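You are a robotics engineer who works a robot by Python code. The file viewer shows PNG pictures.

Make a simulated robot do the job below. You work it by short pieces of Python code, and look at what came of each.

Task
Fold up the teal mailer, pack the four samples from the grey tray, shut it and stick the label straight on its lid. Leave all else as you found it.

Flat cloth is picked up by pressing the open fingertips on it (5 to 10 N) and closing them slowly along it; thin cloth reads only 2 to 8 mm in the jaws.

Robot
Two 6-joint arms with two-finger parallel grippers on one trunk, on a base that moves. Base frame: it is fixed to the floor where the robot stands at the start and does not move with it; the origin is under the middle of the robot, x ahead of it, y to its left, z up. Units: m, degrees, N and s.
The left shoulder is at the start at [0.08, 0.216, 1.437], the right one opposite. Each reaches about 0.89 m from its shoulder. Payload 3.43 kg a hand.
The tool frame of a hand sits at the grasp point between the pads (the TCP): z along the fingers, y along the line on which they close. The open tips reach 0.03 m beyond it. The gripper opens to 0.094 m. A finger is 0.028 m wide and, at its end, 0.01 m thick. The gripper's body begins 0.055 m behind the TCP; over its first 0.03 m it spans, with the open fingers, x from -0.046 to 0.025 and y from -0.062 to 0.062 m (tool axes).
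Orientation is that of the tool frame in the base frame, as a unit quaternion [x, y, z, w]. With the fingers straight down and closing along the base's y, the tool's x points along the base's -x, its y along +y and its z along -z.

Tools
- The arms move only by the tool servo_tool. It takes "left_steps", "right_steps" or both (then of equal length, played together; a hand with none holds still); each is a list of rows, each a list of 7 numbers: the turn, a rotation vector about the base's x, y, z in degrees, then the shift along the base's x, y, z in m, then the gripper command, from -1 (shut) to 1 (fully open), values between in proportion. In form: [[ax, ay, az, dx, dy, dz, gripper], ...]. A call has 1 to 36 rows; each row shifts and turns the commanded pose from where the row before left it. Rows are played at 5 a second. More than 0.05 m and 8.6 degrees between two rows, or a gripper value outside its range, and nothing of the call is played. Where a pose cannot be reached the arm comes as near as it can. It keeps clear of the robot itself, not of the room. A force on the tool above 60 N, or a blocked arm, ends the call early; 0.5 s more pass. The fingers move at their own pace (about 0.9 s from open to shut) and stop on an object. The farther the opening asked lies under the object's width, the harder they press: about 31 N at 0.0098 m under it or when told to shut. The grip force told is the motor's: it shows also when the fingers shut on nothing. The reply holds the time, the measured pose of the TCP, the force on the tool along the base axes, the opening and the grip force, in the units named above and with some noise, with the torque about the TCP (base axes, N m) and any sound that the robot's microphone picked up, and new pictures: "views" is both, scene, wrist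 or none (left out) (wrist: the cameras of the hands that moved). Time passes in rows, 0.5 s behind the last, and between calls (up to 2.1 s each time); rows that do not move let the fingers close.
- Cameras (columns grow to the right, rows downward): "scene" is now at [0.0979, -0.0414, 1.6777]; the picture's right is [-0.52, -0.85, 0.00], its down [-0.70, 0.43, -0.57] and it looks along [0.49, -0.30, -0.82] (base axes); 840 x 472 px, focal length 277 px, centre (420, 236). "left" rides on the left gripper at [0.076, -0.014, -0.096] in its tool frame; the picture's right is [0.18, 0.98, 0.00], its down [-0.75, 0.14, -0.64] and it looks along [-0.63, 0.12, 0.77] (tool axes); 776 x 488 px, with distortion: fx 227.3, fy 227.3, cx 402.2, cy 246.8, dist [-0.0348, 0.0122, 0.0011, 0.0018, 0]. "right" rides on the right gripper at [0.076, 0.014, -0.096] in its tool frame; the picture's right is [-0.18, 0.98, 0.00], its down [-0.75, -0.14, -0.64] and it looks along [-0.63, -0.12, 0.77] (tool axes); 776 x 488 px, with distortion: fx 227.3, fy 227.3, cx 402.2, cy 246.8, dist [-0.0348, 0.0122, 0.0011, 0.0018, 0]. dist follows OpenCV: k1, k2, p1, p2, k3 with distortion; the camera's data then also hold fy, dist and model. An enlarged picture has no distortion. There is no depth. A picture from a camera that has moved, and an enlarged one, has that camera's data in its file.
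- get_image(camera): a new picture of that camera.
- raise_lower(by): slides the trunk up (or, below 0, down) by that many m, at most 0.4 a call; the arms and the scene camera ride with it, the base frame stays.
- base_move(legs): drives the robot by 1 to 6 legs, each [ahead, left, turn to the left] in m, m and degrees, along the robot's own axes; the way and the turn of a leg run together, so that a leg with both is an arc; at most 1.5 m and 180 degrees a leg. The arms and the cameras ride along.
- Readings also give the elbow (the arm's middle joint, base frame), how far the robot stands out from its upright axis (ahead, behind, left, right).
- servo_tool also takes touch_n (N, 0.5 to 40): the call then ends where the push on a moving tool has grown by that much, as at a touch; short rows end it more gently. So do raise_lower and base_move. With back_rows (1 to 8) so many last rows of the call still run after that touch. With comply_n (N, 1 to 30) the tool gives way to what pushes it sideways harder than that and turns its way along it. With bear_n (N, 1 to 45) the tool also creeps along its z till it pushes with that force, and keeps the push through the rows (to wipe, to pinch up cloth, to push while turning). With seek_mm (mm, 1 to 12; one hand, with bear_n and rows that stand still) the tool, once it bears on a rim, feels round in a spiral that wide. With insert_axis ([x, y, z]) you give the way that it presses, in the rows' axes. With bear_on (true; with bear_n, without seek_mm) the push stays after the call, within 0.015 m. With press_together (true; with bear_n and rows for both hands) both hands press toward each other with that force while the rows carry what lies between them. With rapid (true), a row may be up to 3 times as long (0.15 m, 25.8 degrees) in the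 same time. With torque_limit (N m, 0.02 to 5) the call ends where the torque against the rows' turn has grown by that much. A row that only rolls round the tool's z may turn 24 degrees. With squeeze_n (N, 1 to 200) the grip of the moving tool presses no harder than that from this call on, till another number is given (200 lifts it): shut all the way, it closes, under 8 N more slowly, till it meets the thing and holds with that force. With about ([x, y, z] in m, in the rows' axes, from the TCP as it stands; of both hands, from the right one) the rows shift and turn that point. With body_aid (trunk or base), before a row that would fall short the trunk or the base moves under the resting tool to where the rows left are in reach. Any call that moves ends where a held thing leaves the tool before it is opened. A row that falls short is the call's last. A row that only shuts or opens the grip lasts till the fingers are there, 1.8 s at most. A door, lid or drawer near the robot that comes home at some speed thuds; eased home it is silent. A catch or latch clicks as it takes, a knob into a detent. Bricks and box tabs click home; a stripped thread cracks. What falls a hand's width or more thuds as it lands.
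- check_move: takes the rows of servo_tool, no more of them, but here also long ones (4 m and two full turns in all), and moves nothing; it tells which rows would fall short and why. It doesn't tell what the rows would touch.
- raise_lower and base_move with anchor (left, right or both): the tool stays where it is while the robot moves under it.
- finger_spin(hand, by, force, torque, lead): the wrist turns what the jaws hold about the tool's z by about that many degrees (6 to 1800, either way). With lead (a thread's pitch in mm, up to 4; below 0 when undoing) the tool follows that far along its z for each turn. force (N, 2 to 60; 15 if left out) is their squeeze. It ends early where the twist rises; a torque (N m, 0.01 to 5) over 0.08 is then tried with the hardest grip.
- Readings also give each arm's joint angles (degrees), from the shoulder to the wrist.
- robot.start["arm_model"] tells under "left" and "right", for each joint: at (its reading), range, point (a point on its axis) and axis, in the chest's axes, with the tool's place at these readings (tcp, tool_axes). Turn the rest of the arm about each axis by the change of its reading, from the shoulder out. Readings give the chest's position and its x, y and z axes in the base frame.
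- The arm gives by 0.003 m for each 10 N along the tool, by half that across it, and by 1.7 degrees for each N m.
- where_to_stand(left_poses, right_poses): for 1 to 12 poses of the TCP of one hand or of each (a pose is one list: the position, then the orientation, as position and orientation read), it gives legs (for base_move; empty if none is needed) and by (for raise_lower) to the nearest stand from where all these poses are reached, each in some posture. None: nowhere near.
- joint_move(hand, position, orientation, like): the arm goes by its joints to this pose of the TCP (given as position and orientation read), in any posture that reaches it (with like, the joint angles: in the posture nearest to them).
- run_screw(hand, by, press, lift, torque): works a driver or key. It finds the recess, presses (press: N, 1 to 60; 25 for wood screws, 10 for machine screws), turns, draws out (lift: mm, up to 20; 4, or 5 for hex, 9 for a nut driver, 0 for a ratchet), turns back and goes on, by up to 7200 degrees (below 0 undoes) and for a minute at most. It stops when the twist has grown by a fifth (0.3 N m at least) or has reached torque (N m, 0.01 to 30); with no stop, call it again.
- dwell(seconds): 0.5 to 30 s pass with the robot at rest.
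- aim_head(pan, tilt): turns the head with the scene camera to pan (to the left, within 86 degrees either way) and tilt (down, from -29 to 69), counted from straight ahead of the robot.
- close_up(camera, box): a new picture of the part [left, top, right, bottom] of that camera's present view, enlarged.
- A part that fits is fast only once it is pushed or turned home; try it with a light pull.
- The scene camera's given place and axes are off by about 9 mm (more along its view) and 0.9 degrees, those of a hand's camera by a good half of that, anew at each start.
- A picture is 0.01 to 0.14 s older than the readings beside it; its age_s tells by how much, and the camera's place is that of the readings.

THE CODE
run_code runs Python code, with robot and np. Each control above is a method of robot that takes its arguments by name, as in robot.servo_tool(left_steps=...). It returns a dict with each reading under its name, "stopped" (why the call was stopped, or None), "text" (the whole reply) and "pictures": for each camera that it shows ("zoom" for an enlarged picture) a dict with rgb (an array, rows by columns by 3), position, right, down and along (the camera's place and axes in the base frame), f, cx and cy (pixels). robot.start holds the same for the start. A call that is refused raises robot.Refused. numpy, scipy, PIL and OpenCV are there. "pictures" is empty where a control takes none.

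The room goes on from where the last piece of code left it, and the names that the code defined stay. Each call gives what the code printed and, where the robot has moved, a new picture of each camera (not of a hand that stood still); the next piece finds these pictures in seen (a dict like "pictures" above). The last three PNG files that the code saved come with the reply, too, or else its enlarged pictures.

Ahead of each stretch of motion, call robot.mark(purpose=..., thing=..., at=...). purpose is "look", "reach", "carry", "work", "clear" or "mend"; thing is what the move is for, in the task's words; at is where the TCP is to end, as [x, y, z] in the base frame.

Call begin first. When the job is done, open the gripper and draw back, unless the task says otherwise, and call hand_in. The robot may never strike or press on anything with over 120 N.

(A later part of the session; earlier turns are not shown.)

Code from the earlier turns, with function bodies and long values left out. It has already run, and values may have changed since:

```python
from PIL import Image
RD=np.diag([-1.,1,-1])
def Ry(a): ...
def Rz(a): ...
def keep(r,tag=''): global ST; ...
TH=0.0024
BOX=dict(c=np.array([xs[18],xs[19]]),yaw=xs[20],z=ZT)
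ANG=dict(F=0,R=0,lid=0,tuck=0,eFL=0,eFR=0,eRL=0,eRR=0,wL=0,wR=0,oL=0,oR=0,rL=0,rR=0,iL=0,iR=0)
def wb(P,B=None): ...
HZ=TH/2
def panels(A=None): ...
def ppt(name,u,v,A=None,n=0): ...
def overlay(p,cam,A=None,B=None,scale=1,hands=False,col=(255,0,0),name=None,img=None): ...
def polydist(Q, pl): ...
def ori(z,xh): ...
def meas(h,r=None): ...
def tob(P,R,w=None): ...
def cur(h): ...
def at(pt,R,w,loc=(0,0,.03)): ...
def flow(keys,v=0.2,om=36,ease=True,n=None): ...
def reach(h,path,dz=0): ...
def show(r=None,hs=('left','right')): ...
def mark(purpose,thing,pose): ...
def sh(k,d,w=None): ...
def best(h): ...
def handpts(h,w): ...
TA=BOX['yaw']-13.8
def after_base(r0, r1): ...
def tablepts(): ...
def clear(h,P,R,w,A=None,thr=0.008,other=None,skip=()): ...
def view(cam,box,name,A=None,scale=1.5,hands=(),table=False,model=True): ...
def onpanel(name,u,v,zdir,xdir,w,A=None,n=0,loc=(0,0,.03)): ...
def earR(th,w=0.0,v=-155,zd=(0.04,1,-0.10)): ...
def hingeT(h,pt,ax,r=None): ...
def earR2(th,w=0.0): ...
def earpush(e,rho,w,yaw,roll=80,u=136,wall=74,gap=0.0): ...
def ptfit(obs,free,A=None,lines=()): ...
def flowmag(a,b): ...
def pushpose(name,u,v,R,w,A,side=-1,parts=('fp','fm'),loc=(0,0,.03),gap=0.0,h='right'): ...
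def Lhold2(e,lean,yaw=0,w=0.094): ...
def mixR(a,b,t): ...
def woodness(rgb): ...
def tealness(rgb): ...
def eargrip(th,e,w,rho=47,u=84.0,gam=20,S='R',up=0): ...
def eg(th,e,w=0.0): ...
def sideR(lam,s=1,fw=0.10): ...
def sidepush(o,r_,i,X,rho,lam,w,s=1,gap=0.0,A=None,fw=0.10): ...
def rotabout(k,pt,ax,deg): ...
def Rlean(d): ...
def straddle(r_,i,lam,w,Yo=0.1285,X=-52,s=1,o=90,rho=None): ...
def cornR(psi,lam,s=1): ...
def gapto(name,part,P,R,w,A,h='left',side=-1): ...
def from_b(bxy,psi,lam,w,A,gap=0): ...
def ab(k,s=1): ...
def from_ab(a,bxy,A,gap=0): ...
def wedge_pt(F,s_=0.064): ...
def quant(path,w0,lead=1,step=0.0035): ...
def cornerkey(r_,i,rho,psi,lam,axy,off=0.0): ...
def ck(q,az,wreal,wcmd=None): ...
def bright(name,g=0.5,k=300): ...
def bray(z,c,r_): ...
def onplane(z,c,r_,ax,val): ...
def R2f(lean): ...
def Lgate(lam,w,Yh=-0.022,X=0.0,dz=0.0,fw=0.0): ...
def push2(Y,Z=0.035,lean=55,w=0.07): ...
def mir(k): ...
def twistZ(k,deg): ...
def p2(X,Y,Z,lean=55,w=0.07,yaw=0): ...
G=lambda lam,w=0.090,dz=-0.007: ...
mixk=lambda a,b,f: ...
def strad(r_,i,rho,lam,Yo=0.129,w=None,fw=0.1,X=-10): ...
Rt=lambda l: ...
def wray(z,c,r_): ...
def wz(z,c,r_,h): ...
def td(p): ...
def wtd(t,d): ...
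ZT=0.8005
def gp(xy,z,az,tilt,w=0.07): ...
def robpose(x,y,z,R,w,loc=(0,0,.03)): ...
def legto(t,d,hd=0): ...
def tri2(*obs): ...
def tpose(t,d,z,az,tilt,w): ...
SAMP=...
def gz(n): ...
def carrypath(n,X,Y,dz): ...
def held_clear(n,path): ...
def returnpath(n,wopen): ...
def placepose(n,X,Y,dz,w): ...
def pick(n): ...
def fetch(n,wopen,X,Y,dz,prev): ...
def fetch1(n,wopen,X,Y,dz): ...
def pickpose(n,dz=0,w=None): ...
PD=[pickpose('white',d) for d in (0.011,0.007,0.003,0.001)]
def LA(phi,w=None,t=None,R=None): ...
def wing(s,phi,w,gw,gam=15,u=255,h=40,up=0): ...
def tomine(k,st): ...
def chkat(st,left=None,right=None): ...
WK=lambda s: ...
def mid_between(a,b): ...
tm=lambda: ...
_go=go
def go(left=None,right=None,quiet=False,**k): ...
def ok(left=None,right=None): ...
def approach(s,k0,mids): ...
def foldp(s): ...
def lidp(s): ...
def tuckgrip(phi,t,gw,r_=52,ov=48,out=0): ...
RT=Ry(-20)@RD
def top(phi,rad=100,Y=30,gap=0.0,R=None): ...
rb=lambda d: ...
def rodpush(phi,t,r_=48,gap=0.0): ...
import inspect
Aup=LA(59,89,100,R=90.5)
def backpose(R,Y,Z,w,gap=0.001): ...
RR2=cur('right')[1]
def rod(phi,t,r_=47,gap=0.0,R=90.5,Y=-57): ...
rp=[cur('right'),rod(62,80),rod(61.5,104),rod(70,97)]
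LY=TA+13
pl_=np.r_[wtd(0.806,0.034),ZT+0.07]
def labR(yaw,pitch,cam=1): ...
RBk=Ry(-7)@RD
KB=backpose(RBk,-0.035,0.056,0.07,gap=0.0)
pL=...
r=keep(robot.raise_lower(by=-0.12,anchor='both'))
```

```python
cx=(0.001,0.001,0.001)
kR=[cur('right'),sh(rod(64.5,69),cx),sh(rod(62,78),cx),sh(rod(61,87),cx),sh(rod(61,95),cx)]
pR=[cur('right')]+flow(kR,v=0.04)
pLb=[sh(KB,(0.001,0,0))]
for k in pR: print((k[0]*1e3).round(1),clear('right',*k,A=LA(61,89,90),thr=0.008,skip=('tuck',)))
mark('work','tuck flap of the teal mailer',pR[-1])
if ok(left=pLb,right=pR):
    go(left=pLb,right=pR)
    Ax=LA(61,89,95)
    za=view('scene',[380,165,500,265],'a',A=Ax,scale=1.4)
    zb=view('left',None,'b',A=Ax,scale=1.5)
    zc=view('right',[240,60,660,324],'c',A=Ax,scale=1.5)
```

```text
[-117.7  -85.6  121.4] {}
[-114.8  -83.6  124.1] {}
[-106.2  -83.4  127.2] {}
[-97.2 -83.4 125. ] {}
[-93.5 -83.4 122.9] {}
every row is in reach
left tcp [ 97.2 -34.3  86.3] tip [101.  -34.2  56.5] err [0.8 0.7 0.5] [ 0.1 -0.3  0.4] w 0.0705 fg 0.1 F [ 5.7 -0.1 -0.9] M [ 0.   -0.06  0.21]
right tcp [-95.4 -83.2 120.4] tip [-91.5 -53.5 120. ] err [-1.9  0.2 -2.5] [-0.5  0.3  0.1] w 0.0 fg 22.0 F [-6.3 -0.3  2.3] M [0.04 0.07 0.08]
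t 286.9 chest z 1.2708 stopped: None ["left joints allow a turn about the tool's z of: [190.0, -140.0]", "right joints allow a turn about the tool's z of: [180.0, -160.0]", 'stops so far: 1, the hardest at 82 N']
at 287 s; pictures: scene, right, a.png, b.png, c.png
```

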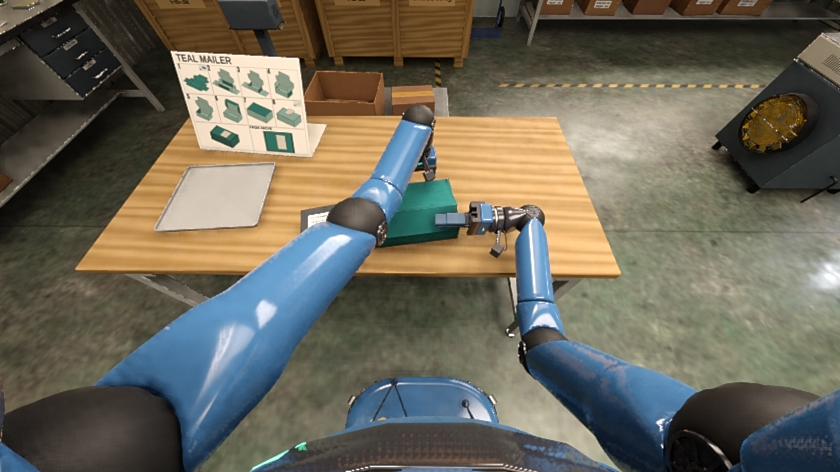

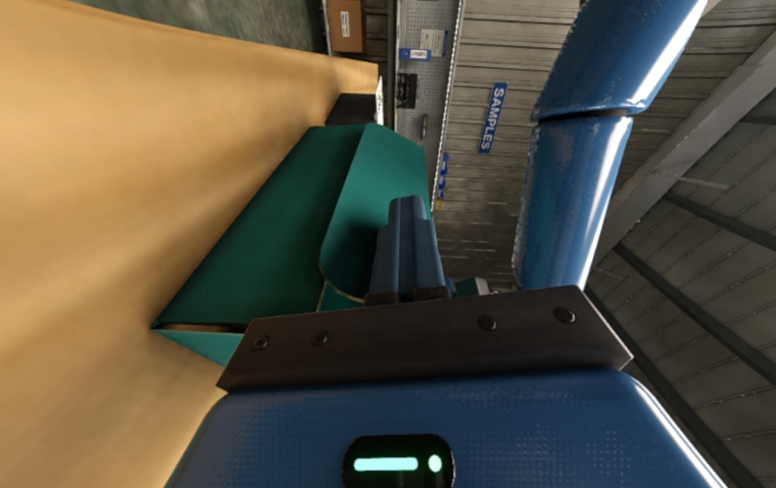

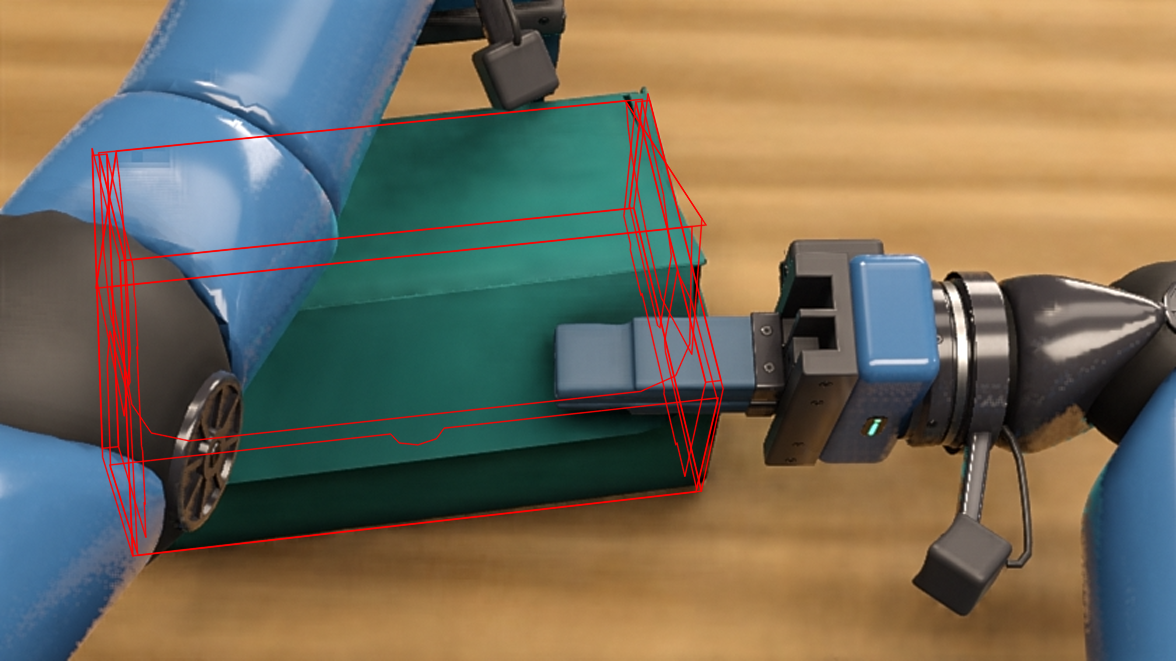

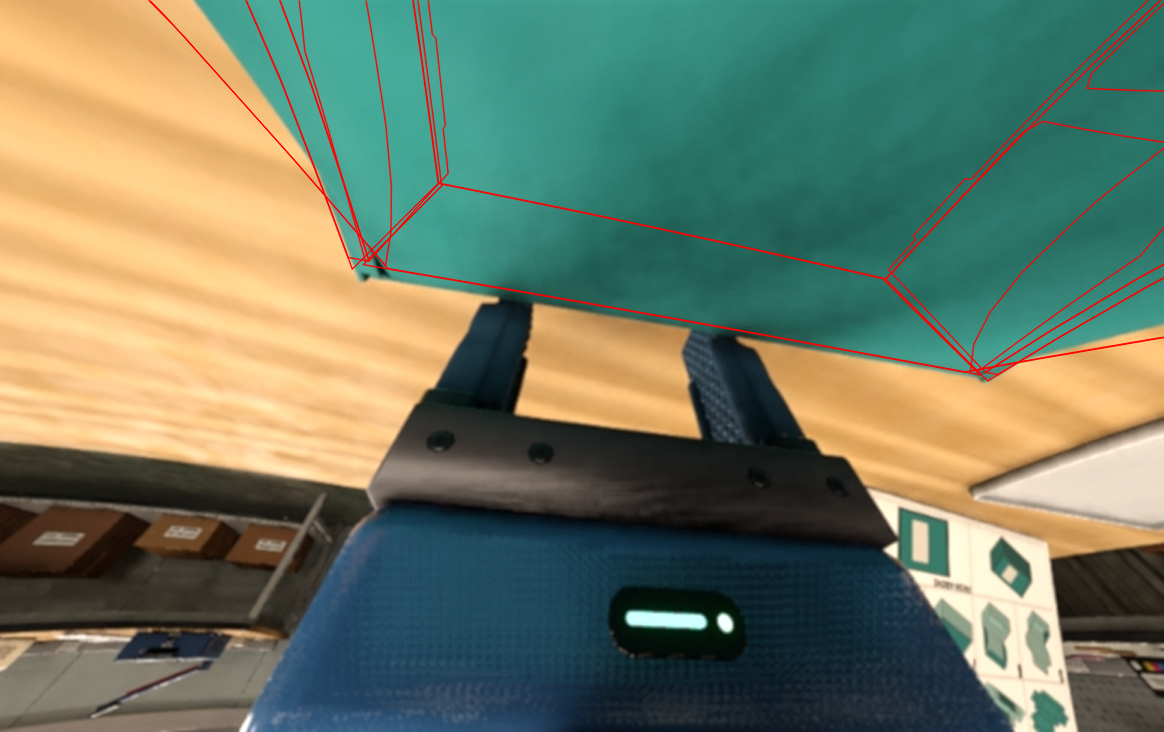

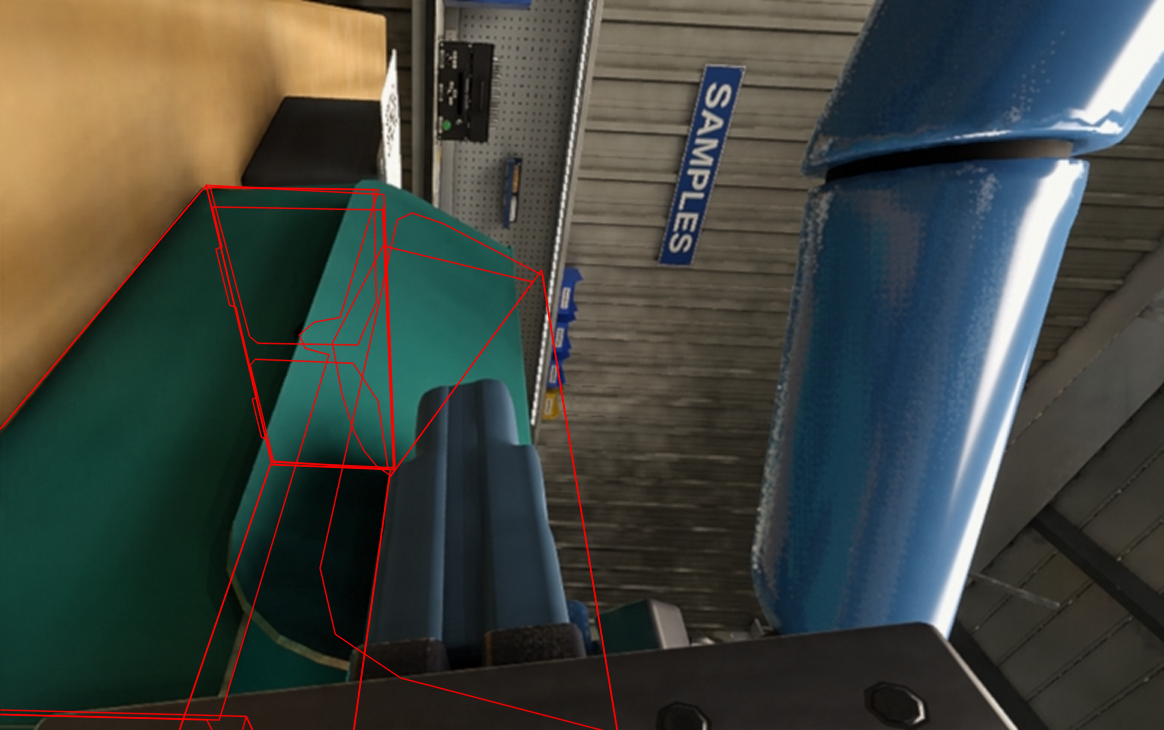

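```python
zc=view('right',[270,110,480,324],'c',model=False,scale=1.5);bright('c',0.7,270)
obs=[(za,648,90,'oR',82,-204.3),(za,706,260,'lid',315.8,-114.9),(za,703,489,'oR',-82,-125.2),(zb,360,280,'oR',82,-204.3),(zb,990,379,'oL',82,204.3),(zb,311,160,'lid',315.8,-114.9)][:5]
A3,B3=ptfit(obs,['x','y','yaw','lid'],A=LA(67,89,87))
def rodgap(A,B=None):
    B=B or BOX;P,R,_=meas('right');Pb=wb(best('right'),B);Rm=Rz(-B['yaw'])@R
    pl,Rp,tt=panels(A)['tuck'];hp=handpts('right',0);X=np.r_[hp['fp'],hp['fm']]@Rm.T+Pb;Q=(X-tt)@Rp
    Q0=Q.copy();Q0[:,2]=HZ;m=polydist(Q0,pl)<0.0008;g=-(Q[m,2]-HZ)-TH/2;i=g.argmin()
    return dict(gap=round(g[i]*1e3,1),r=round(Q[m][i,0]*1e3-315.8,1),Y=round(Q[m][i,1]*1e3,1),loc=((X[m][i]-Pb)@Rm*1e3).round(1),tip=(ppt('tuck',386.5,0,A)*1e3).round(1))
for t in (82,85,88,91): print(t,rodgap({**A3,'tuck':t},B3))
im=overlay(za,'scene',A={**A3,'tuck':86},B=B3,scale=za['scale']);Image.fromarray(im).save('a.png')
im=overlay(zc,'right',A={**A3,'tuck':86},B=B3,scale=zc['scale']);Image.fromarray(im).save('b.png')
```

```text
{'x': 0.7, 'y': -0.5, 'yaw': 0.7, 'lid': 66.6} res [1.2 0.2 1.3 1.9 0.3]
82 {'gap': np.float64(-2.7), 'r': np.float64(33.8), 'Y': np.float64(-79.1), 'loc': array([-14., -15.,   5.]), 'tip': array([-99.8,   0. ,  78.3])}
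85 {'gap': np.float64(-1.0), 'r': np.float64(28.7), 'Y': np.float64(-54.2), 'loc': array([-14., -10.,  30.]), 'tip': array([-96.6,   0. ,  76.5])}
88 {'gap': np.float64(0.5), 'r': np.float64(28.6), 'Y': np.float64(-54.2), 'loc': array([-14., -10.,  30.]), 'tip': array([-93.2,   0. ,  74.9])}
91 {'gap': np.float64(2.0), 'r': np.float64(28.5), 'Y': np.float64(-54.2), 'loc': array([-14., -10.,  30.]), 'tip': array([-89.8,   0. ,  73.4])}
at 287 s; pictures: c.png, a.png, b.png
```

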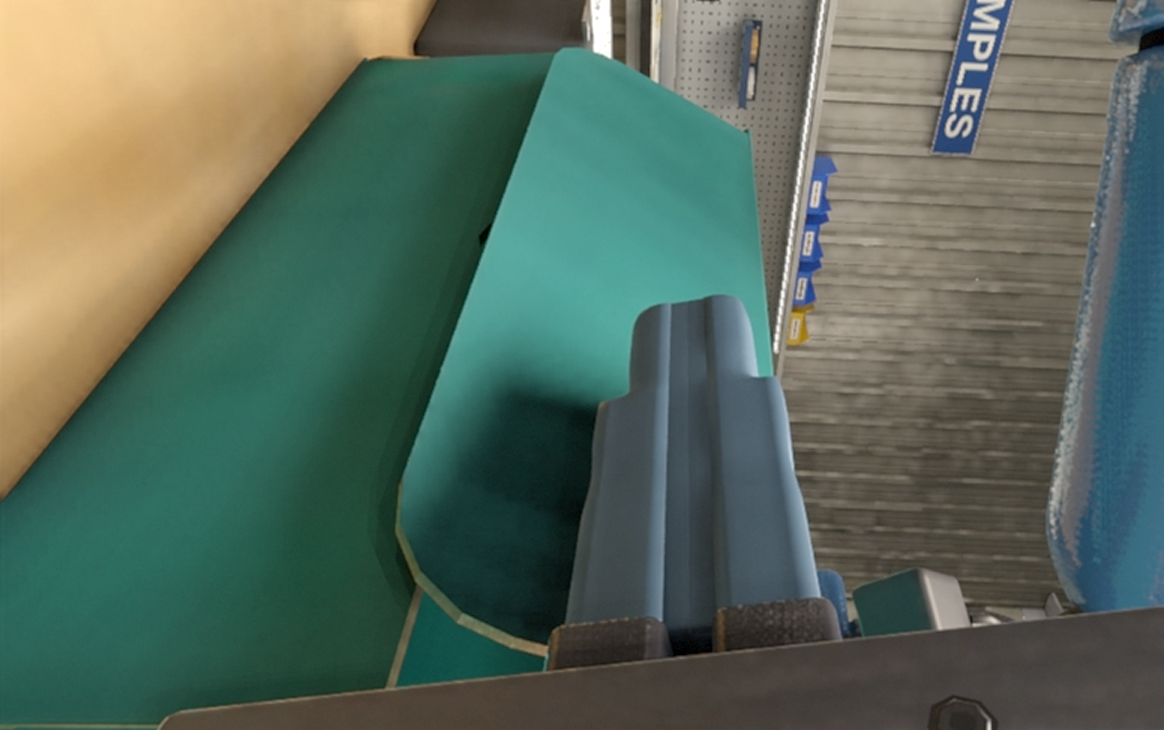

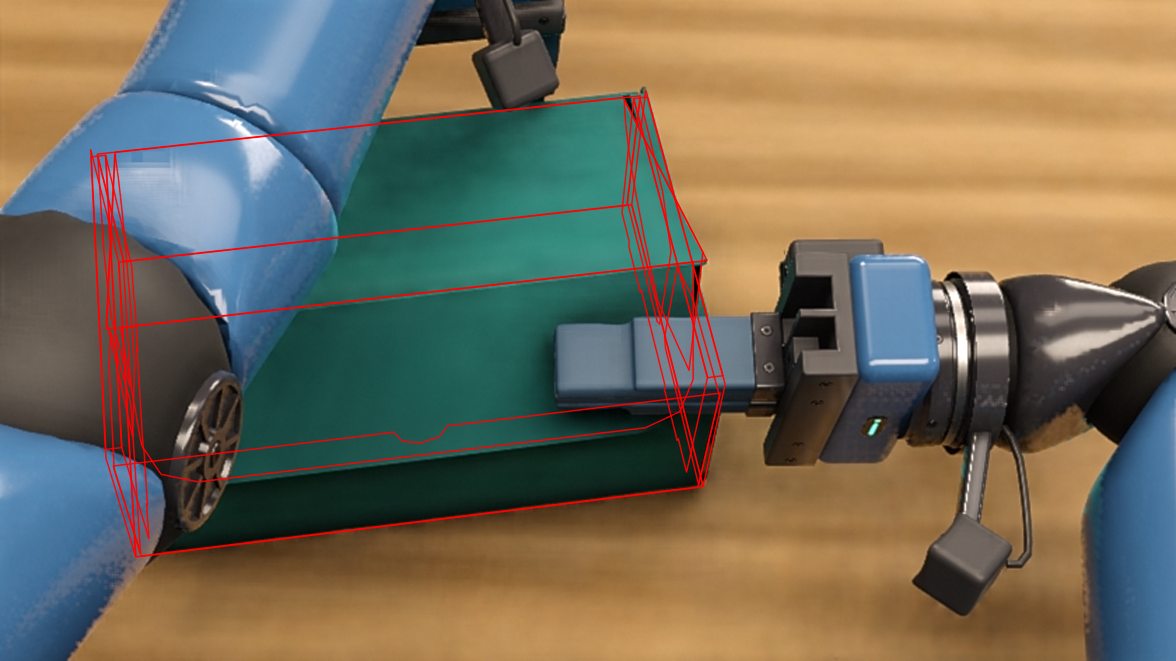

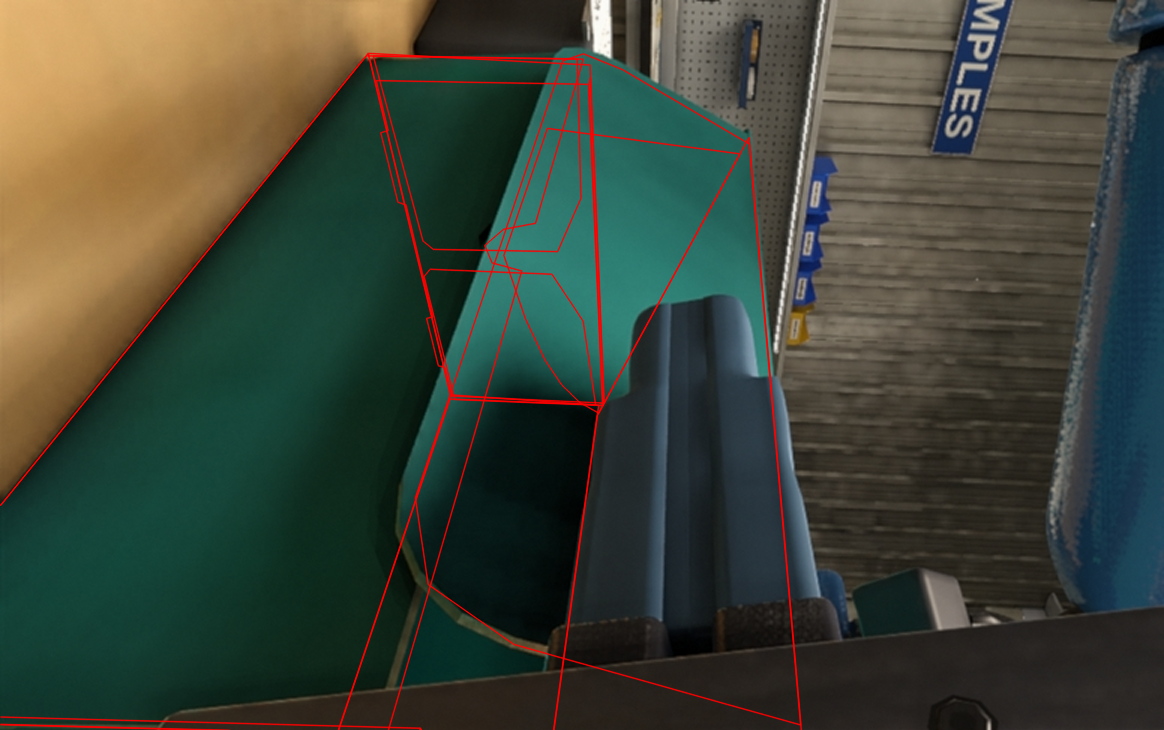

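```python
BOX.update(B3);ANG.update(R=90.5,lid=66.6,tuck=86)
HG=ppt('lid',158.6,0);print(HG)
c0=cur('right');cp=c0[0]+c0[1]@np.array([-0.014,-0.010,0.03])
def arc(cp,deg,dx=0): 
    return HG+Ry(deg)@(cp-HG)+[dx,0,0]
pR=flow([c0]+[sh(c0,arc(cp,a,dx)-cp) for a,dx in ((2.5,0.0),(5,0.0005),(7.5,0.001))],v=0.025)
for k in pR: print((k[0]*1e3).round(1))
mark('mend','lid of the teal mailer (lift the tuck over the front wall)',pR[-1])
if ok(right=pR):
    go(right=pR,touch_n=12)
    Ax=LA(60,89,86)
    za=view('scene',[380,165,500,265],'a',A=Ax,scale=1.4)
    zc=view('right',[270,110,480,324],'c',A=Ax,scale=1.5)
```

```text
[0.0813 0.     0.0778]
[-94.6 -82.  125.3]
[-93.1 -82.  130.6]
[-91.  -82.  135.7]
[-88.9 -82.  140.7]
[-87.8 -82.  143. ]
every row is in reach
left tcp [ 96.3 -34.9  86.3] tip [100.1 -34.9  56.5] err [0.9 0.8 0.5] [ 0.1 -0.3  0.4] w 0.0706 fg 0.1 F [ 4.2 -0.8  0.2] M [ 0.05 -0.05  0.18]
right tcp [-90.2 -83.6 141.7] tip [-85.9 -53.9 141.3] err [-2.3 -1.6 -1.3] [-0.5  0.3  0.1] w 0.0 fg 21.0 F [-6.1  1.1  2.6] M [ 0.02 -0.03  0.03]
t 288.4 chest z 1.2708 stopped: None ["right joints allow a turn about the tool's z of: [170.0, -160.0]", 'stops so far: 1, the hardest at 82 N']
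at 288 s; pictures: scene, right, a.png, c.png
```

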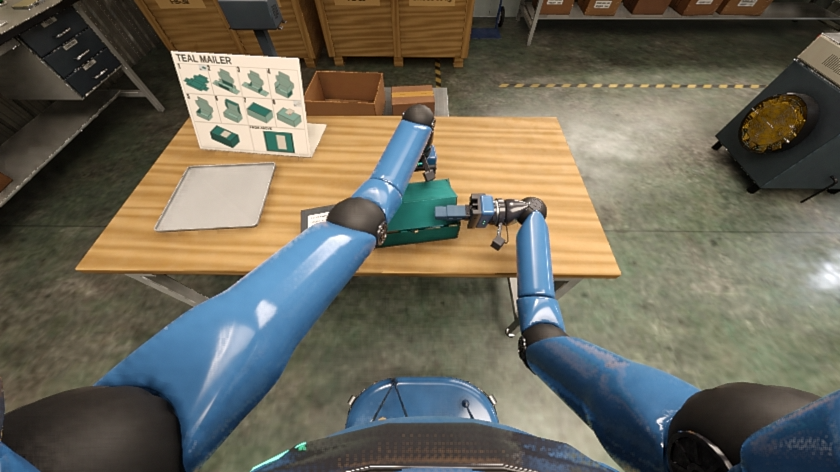

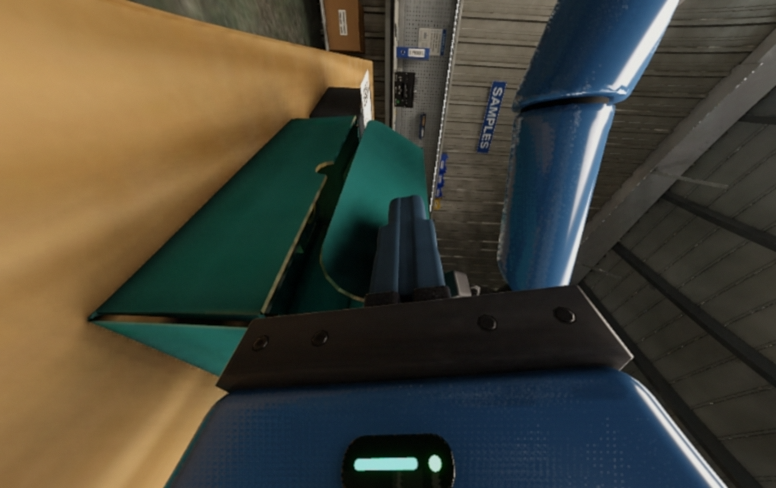

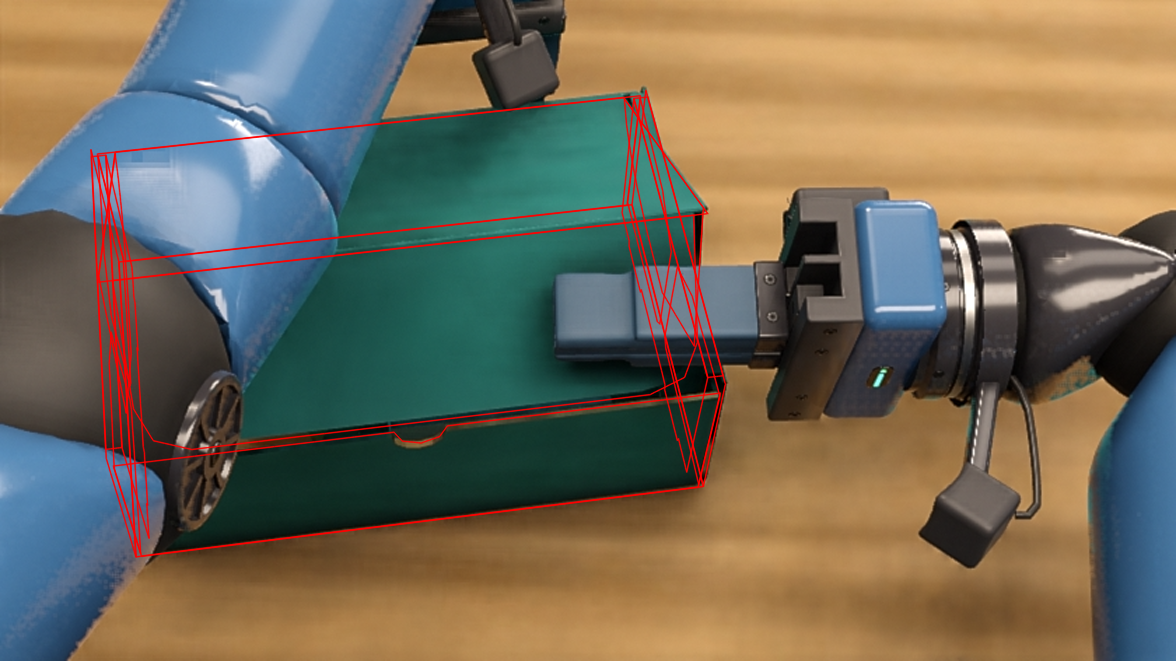

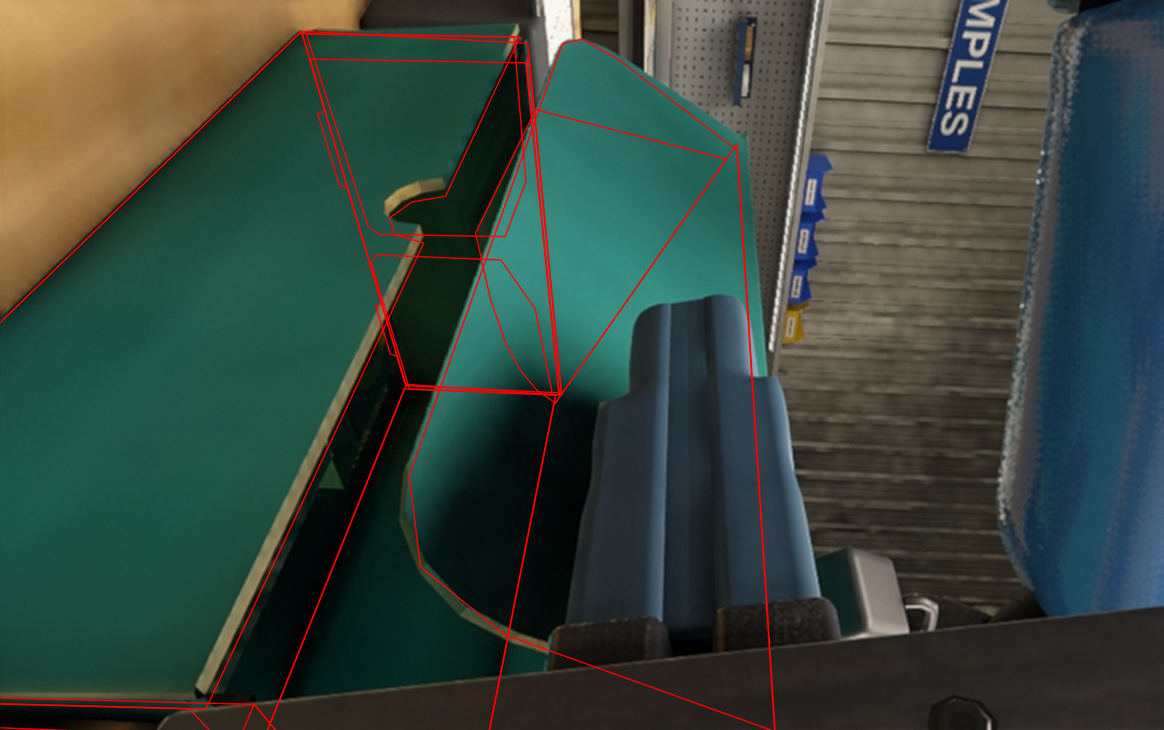

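```python
ANG.update(lid=59.1)
for t in (84,86,88): print(t,rodgap(LA(59.6,89,t)))
c0=cur('right');base_=ppt('tuck',315.8+29,-54,LA(59.6,89,86),n=-TH/2)
def rod2(phi,t): return sh(c0,ppt('tuck',315.8+29,-54,LA(phi,89,t),n=-TH/2)-base_)
pR=flow([c0,rod2(59.6,96),rod2(60.3,104),rod2(62,105),rod2(64.5,104.5)],v=0.025)
for k in pR: print((k[0]*1e3).round(1),clear('right',*k,A=LA(62,89,104),thr=0.008,skip=('tuck',)))
print(ppt('tuck',386.5,0,LA(64.5,89,104.5)),ppt('F',-159.1,50))
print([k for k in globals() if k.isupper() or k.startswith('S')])
mark('work','tuck flap of the teal mailer',pR[-1])
if ok(right=pR):
    go(right=pR)
    Ax=LA(64.5,89,104.5)
    za=view('scene',[380,165,500,265],'a',A=Ax,scale=1.4)
    zc=view('right',[270,110,480,324],'c',A=Ax,scale=1.5)
```

```text
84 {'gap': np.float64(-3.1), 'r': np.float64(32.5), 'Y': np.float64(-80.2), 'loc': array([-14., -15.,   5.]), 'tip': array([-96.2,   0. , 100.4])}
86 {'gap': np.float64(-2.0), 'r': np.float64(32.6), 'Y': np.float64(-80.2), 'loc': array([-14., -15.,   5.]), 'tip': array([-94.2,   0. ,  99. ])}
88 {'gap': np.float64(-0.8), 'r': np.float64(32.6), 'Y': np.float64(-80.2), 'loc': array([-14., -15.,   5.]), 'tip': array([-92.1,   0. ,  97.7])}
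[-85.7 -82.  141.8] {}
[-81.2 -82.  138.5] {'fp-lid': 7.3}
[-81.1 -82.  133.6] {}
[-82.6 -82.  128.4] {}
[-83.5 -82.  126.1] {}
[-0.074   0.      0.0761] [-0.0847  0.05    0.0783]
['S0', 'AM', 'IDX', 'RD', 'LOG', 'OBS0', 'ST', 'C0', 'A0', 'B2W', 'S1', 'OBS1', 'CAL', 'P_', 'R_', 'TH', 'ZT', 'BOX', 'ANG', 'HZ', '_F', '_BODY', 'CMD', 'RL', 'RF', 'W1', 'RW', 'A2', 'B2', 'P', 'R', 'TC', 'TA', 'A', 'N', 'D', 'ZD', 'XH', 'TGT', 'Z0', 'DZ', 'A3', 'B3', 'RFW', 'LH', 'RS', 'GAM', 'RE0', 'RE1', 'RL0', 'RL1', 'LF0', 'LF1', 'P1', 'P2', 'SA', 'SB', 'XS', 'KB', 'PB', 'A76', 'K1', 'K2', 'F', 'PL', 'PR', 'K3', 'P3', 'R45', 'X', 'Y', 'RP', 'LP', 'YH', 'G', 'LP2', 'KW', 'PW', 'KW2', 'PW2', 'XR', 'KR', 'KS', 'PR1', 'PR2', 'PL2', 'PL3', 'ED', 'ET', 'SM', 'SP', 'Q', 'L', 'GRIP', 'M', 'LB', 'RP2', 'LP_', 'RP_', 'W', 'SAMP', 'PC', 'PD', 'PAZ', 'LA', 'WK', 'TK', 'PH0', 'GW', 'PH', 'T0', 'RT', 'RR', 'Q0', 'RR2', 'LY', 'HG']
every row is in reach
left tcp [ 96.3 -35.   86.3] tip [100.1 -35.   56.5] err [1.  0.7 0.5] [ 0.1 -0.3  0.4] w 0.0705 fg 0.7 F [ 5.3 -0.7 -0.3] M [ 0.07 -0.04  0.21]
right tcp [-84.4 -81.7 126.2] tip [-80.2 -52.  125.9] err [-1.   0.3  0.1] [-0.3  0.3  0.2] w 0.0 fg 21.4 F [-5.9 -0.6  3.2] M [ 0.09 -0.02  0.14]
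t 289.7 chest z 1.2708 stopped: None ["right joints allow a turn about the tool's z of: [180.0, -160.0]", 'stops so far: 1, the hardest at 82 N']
at 290 s; pictures: scene, right, a.png, c.png
```

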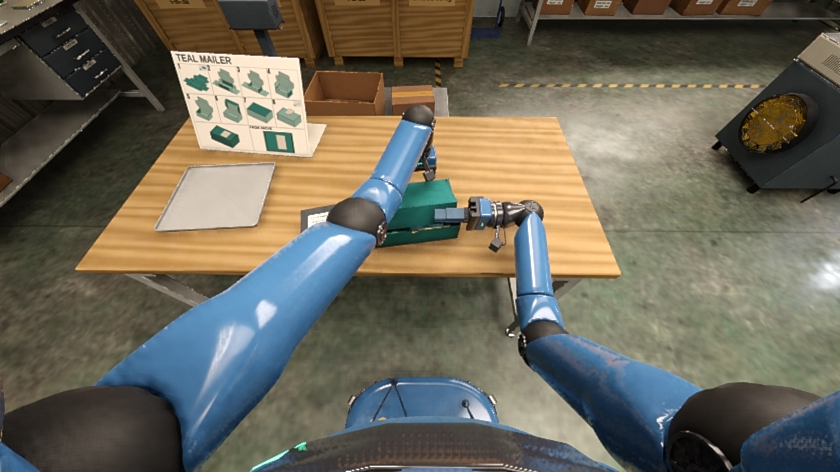

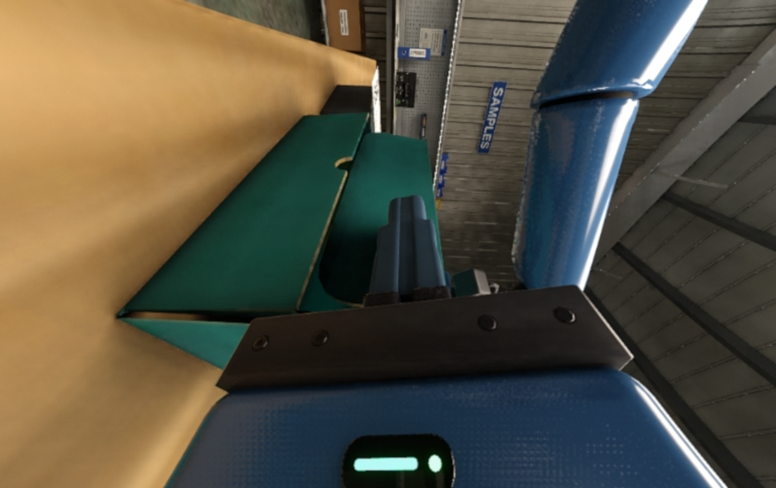

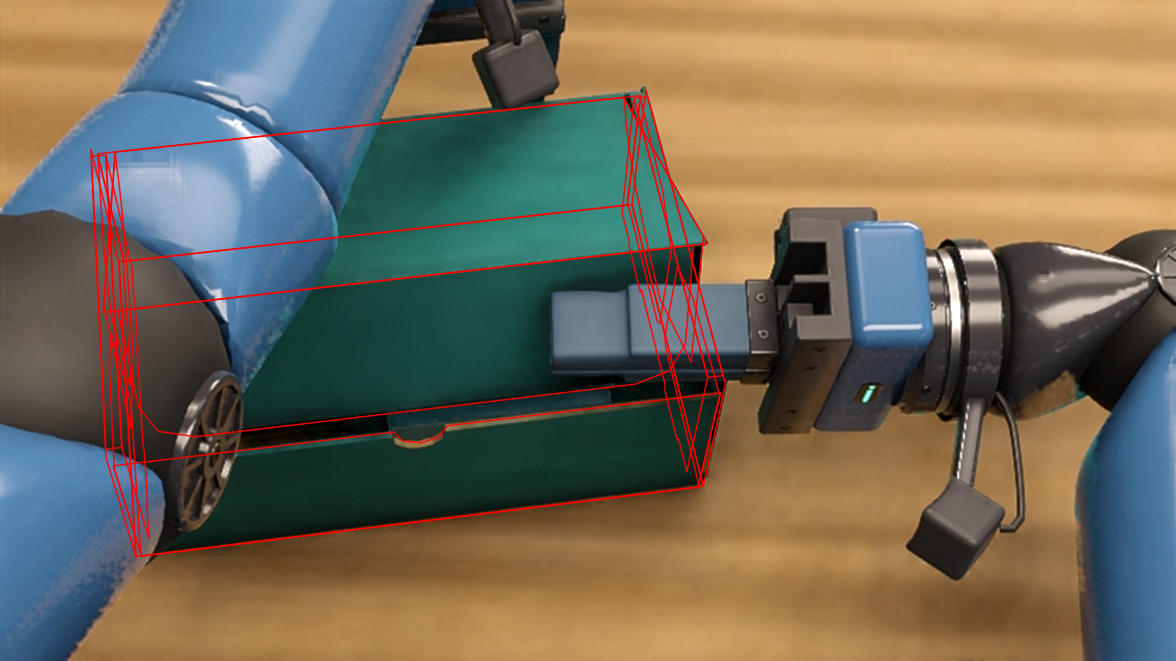

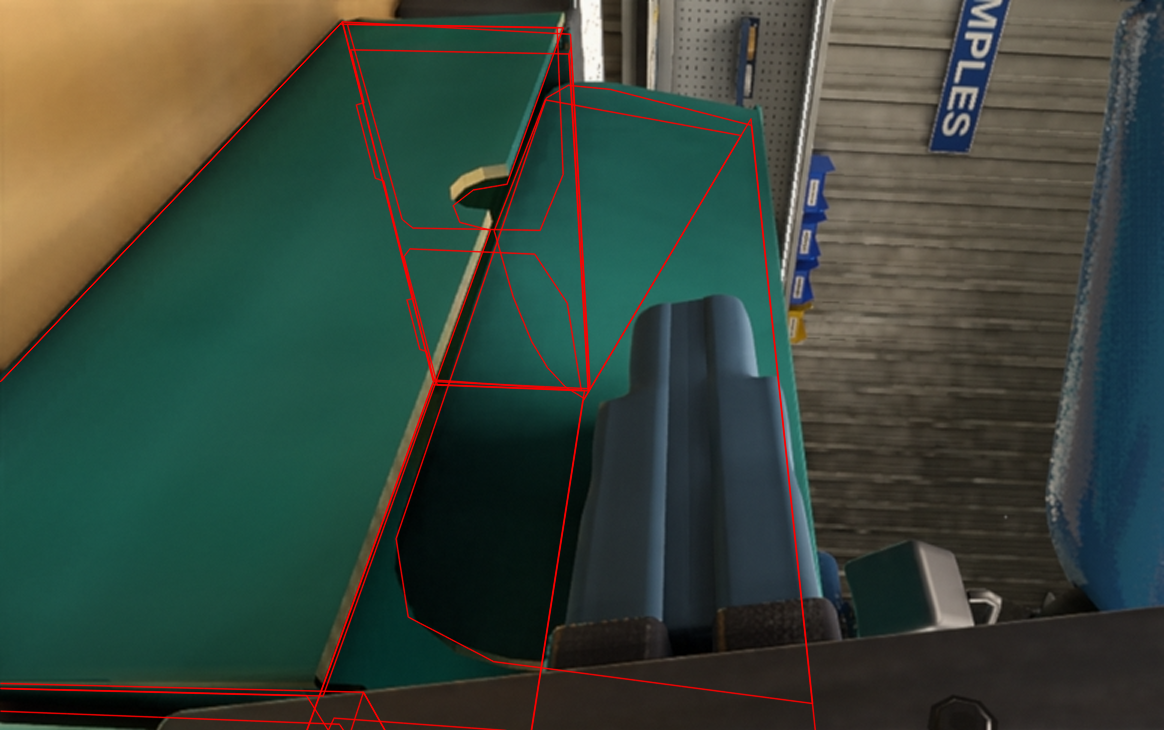

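```python
print(SAMP);print(PD)
zd=view('scene',[395,215,465,245],'d',model=False,scale=1.4);bright('d',0.45,300)
```

```text
{'green': (1.268, 0.1953, 103, 5, 0.0575), 'blue': (1.184, 0.3206, -4.8, 17, 0.054), 'white': (1.3075, 0.326, 1.3, 17, 0.04), 'black': (1.1258, 0.1933, -13.5, 8, 0.0545)}
[(array([0.1848, 0.7414, 0.0475]), array([[-0.9562, -0.015 ,  0.2923],
       [-0.0143,  0.9999,  0.0044],
       [-0.2924,  0.    , -0.9563]]), 0.05), (array([0.1848, 0.7414, 0.0435]), array([[-0.9562, -0.015 ,  0.2923],
       [-0.0143,  0.9999,  0.0044],
       [-0.2924,  0.    , -0.9563]]), 0.05), (array([0.1848, 0.7414, 0.0395]), array([[-0.9562, -0.015 ,  0.2923],
       [-0.0143,  0.9999,  0.0044],
       [-0.2924,  0.    , -0.9563]]), 0.05), (array([0.1848, 0.7414, 0.0375]), array([[-0.9562, -0.015 ,  0.2923],
       [-0.0143,  0.9999,  0.0044],
       [-0.2924,  0.    , -0.9563]]), 0.05)]
at 290 s; pictures: d.png
```

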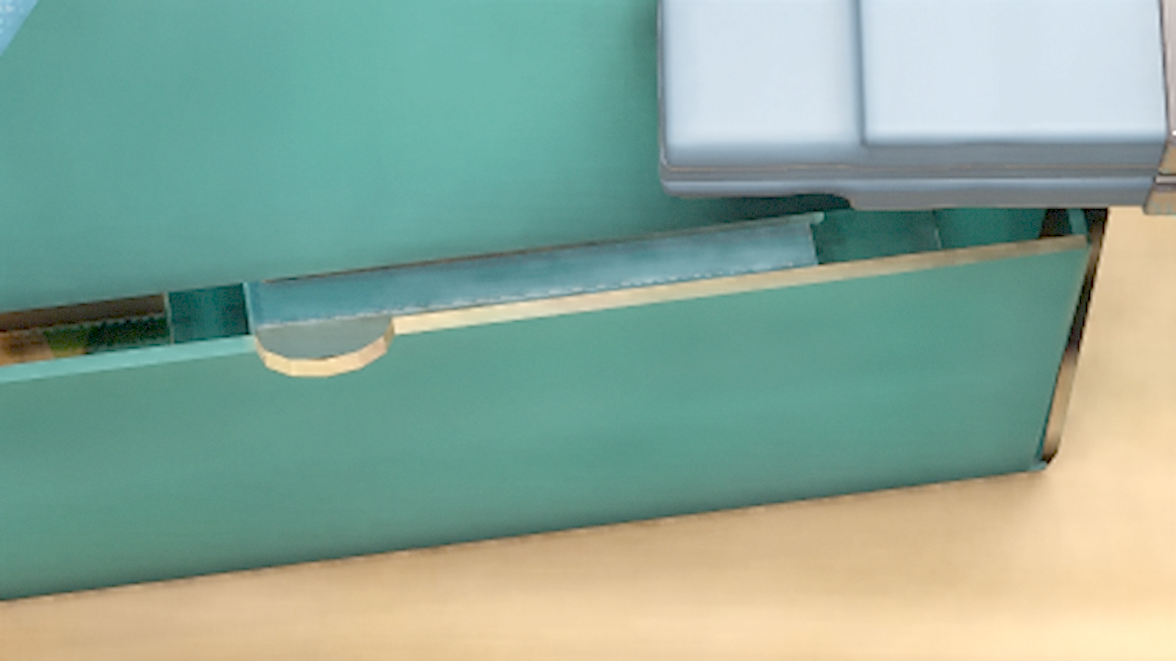

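```python
for phi,t in ((68,102),(70,100.3),(71,99.7),(72,99.3),(73,99)):
    k=rod2(phi,t);print(phi,(ppt('tuck',386.5,0,LA(phi,89,t))*1e3).round(1),clear('right',*k,A=LA(phi,89,t),thr=0.008,skip=('tuck','lid')))
pR=flow([cur('right'),rod2(68,102),rod2(71.5,99.5)],v=0.03)
mark('work','tuck flap of the teal mailer',pR[-1])
if ok(right=pR):
    go(right=pR)
    Ax=LA(71.5,89,99.5)
    zc=view('right',[270,110,480,324],'c',A=Ax,scale=1.5)
def top2(phi,rad=115,Y=12,gap=0.0,w=0.03,R=None):
    return pushpose('lid',158.6+rad,Y,RT if R is None else R,w,LA(phi,89,90),side=-1,loc=(0.014,0,.03),gap=gap,h='left')
cL=cur('left')
for tl in (20,25,30):
    Rq=Ry(-tl)@RD
    pL=flow([cL,sh(cL,(0.003,0.002,0.028),0.065),(np.array([0.07,-0.02,0.137]),mixR(cL[1],Rq,.4),0.05),top2(71.5,100,gap=0.016,R=Rq),top2(71.5,gap=0.003,R=Rq)],v=0.16)
    print(tl,len(pL),reach('left',pL+[top2(91,R=Rq)]),[clear('left',*k,A=LA(71.5,89,99),thr=0.010,other=cur('right')) for k in pL],clear('left',*top2(91.5,R=Rq),A=LA(91.5,89,88),thr=0.02))
```

```text
68 [-76.7   0.   67.1] {}
70 [-78.3   0.   61.9] {}
71 [-78.7   0.   59.2] {}
72 [-78.9   0.   56.5] {}
73 [-78.8   0.   53.7] {}
every row is in reach
left tcp [ 96.3 -35.   86.3] tip [100.  -35.   56.5] err [1.  0.7 0.5] [ 0.1 -0.1  0.4] w 0.0705 fg 0.1 F [ 5.7 -0.2  0.3] M [-0.   -0.08  0.24]
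right tcp [-91.  -82.6 108. ] tip [-86.8 -52.9 107.8] err [-1.3 -0.6 -0.1] [-0.1  0.4  0.3] w 0.0 fg 21.1 F [-4.3  0.1  2.7] M [ 0.07 -0.06  0.14]
t 290.8 chest z 1.2708 stopped: None ["right joints allow a turn about the tool's z of: [180.0, -160.0]", 'stops so far: 1, the hardest at 82 N']
20 7 {'bad': [], 'lo': array([ -23.,   25.,   39.,  -11., -112.,   24.]), 'hi': array([-19.,  57., 100.,  -3., -90.,  27.]), 'step': np.float64(18.0)} [{'fp-R': 4.3, 'fp-lid': 5.1, 'fm-R': 3.4, 'fm-lid': 4.2}, {}, {}, {}, {}, {}, {'fp-lid': 3.0, 'fm-lid': 3.0}] {'fp-lid': 0.0, 'fm-lid': 0.0}
25 7 {'bad': [], 'lo': array([ -25.,   22.,   39.,  -14., -108.,   24.]), 'hi': array([-19.,  57., 104.,  -3., -90.,  27.]), 'step': np.float64(19.0)} [{'fp-R': 4.4, 'fp-lid': 5.1, 'fm-R': 3.5, 'fm-lid': 4.2}, {}, {}, {}, {}, {}, {'fp-lid': 3.0, 'fm-lid': 3.0}] {'fp-lid': 0.0, 'fm-lid': 0.0}
30 7 {'bad': [], 'lo': array([ -26.,   19.,   39.,  -16., -104.,   24.]), 'hi': array([-19.,  57., 107.,  -3., -90.,  28.]), 'step': np.float64(20.0)} [{'fp-R': 4.5, 'fp-lid': 5.1, 'fm-R': 3.7, 'fm-lid': 4.2}, {}, {}, {}, {}, {}, {'fp-lid': 3.0, 'fm-lid': 3.0}] {'fp-lid': 0.0, 'fm-lid': 0.0}
at 291 s; pictures: scene, right, c.png
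```

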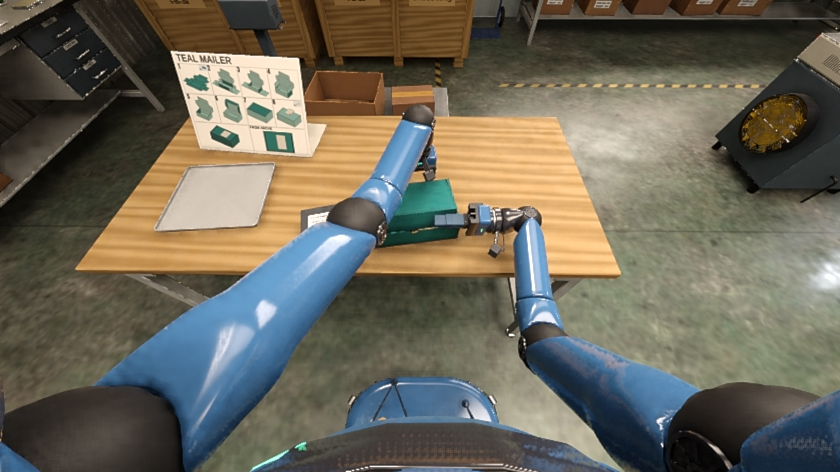

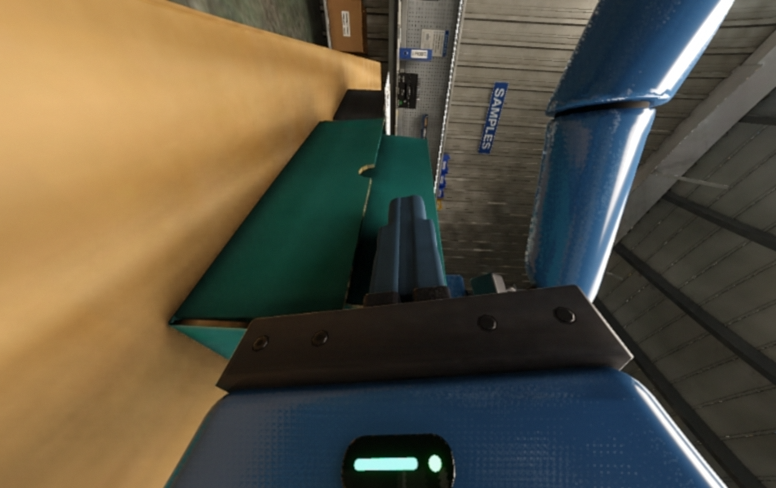

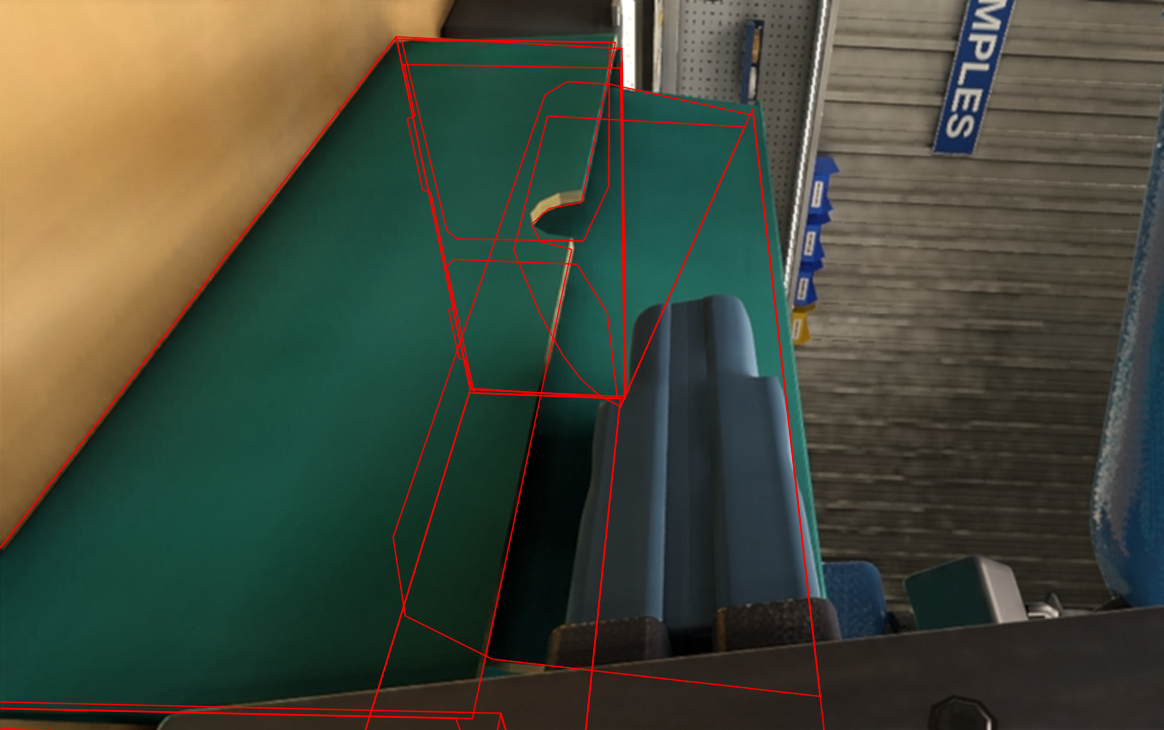

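```python
RQ=Ry(-28)@RD
cL=cur('left');cR=cur('right')
pL=flow([cL,sh(cL,(0.003,0.002,0.028),0.065),(np.array([0.07,-0.02,0.137]),mixR(cL[1],RQ,.4),0.05),top2(71.5,100,gap=0.016,R=RQ),top2(71.5,gap=0.002,R=RQ)],v=0.16)
pL2=flow([pL[-1]]+[top2(p,R=RQ) for p in (73,77,82,87)],v=0.04)
pRa=[sh(cR,(-0.0015,0,0))]*len(pL)
pRb=[sh(cR,(-x,0,z)) for x,z in ((0.007,0.001),(0.014,0.002),(0.019,0.003))]
print(len(pL),len(pL2))
mark('work','lid of the teal mailer',pL2[-1])
L_=quant(pL+pL2,cL[2],lead=0)
if ok(left=L_,right=pRa+pRb):
    go(left=L_,right=pRa+pRb)
    Ax=LA(87,89,89)
    za=view('scene',[380,165,500,265],'a',A=Ax,scale=1.4)
    zc=view('right',[270,110,480,324],'c',A=Ax,scale=1.5)
```

```text
7 5
every row is in reach
left tcp [-31.7  20.9 121.8] tip [-17.6  21.7  95.3] err [3.5 8.9 3.7] [ 0.9 -0.   1.4] w 0.0265 fg 0.1 F [15.6 23.3  9.2] M [0.43 0.33 0.32]
right tcp [-110.6  -90.1  107.5] tip [-105.5  -60.5  106.3] err [-1.9 -8.1 -3.6] [-1.8  1.3 -1.5] w 0.0 fg 21.5 F [-11.9 -21.3  -2.7] M [-0.94  0.4  -0.62]
t 293.6 chest z 1.2708 stopped: None ["left joints allow a turn about the tool's z of: [200.0, -140.0]", "right joints allow a turn about the tool's z of: [180.0, -160.0]", 'stops so far: 1, the hardest at 82 N']
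at 294 s; pictures: scene, right, left, a.png, c.png
```

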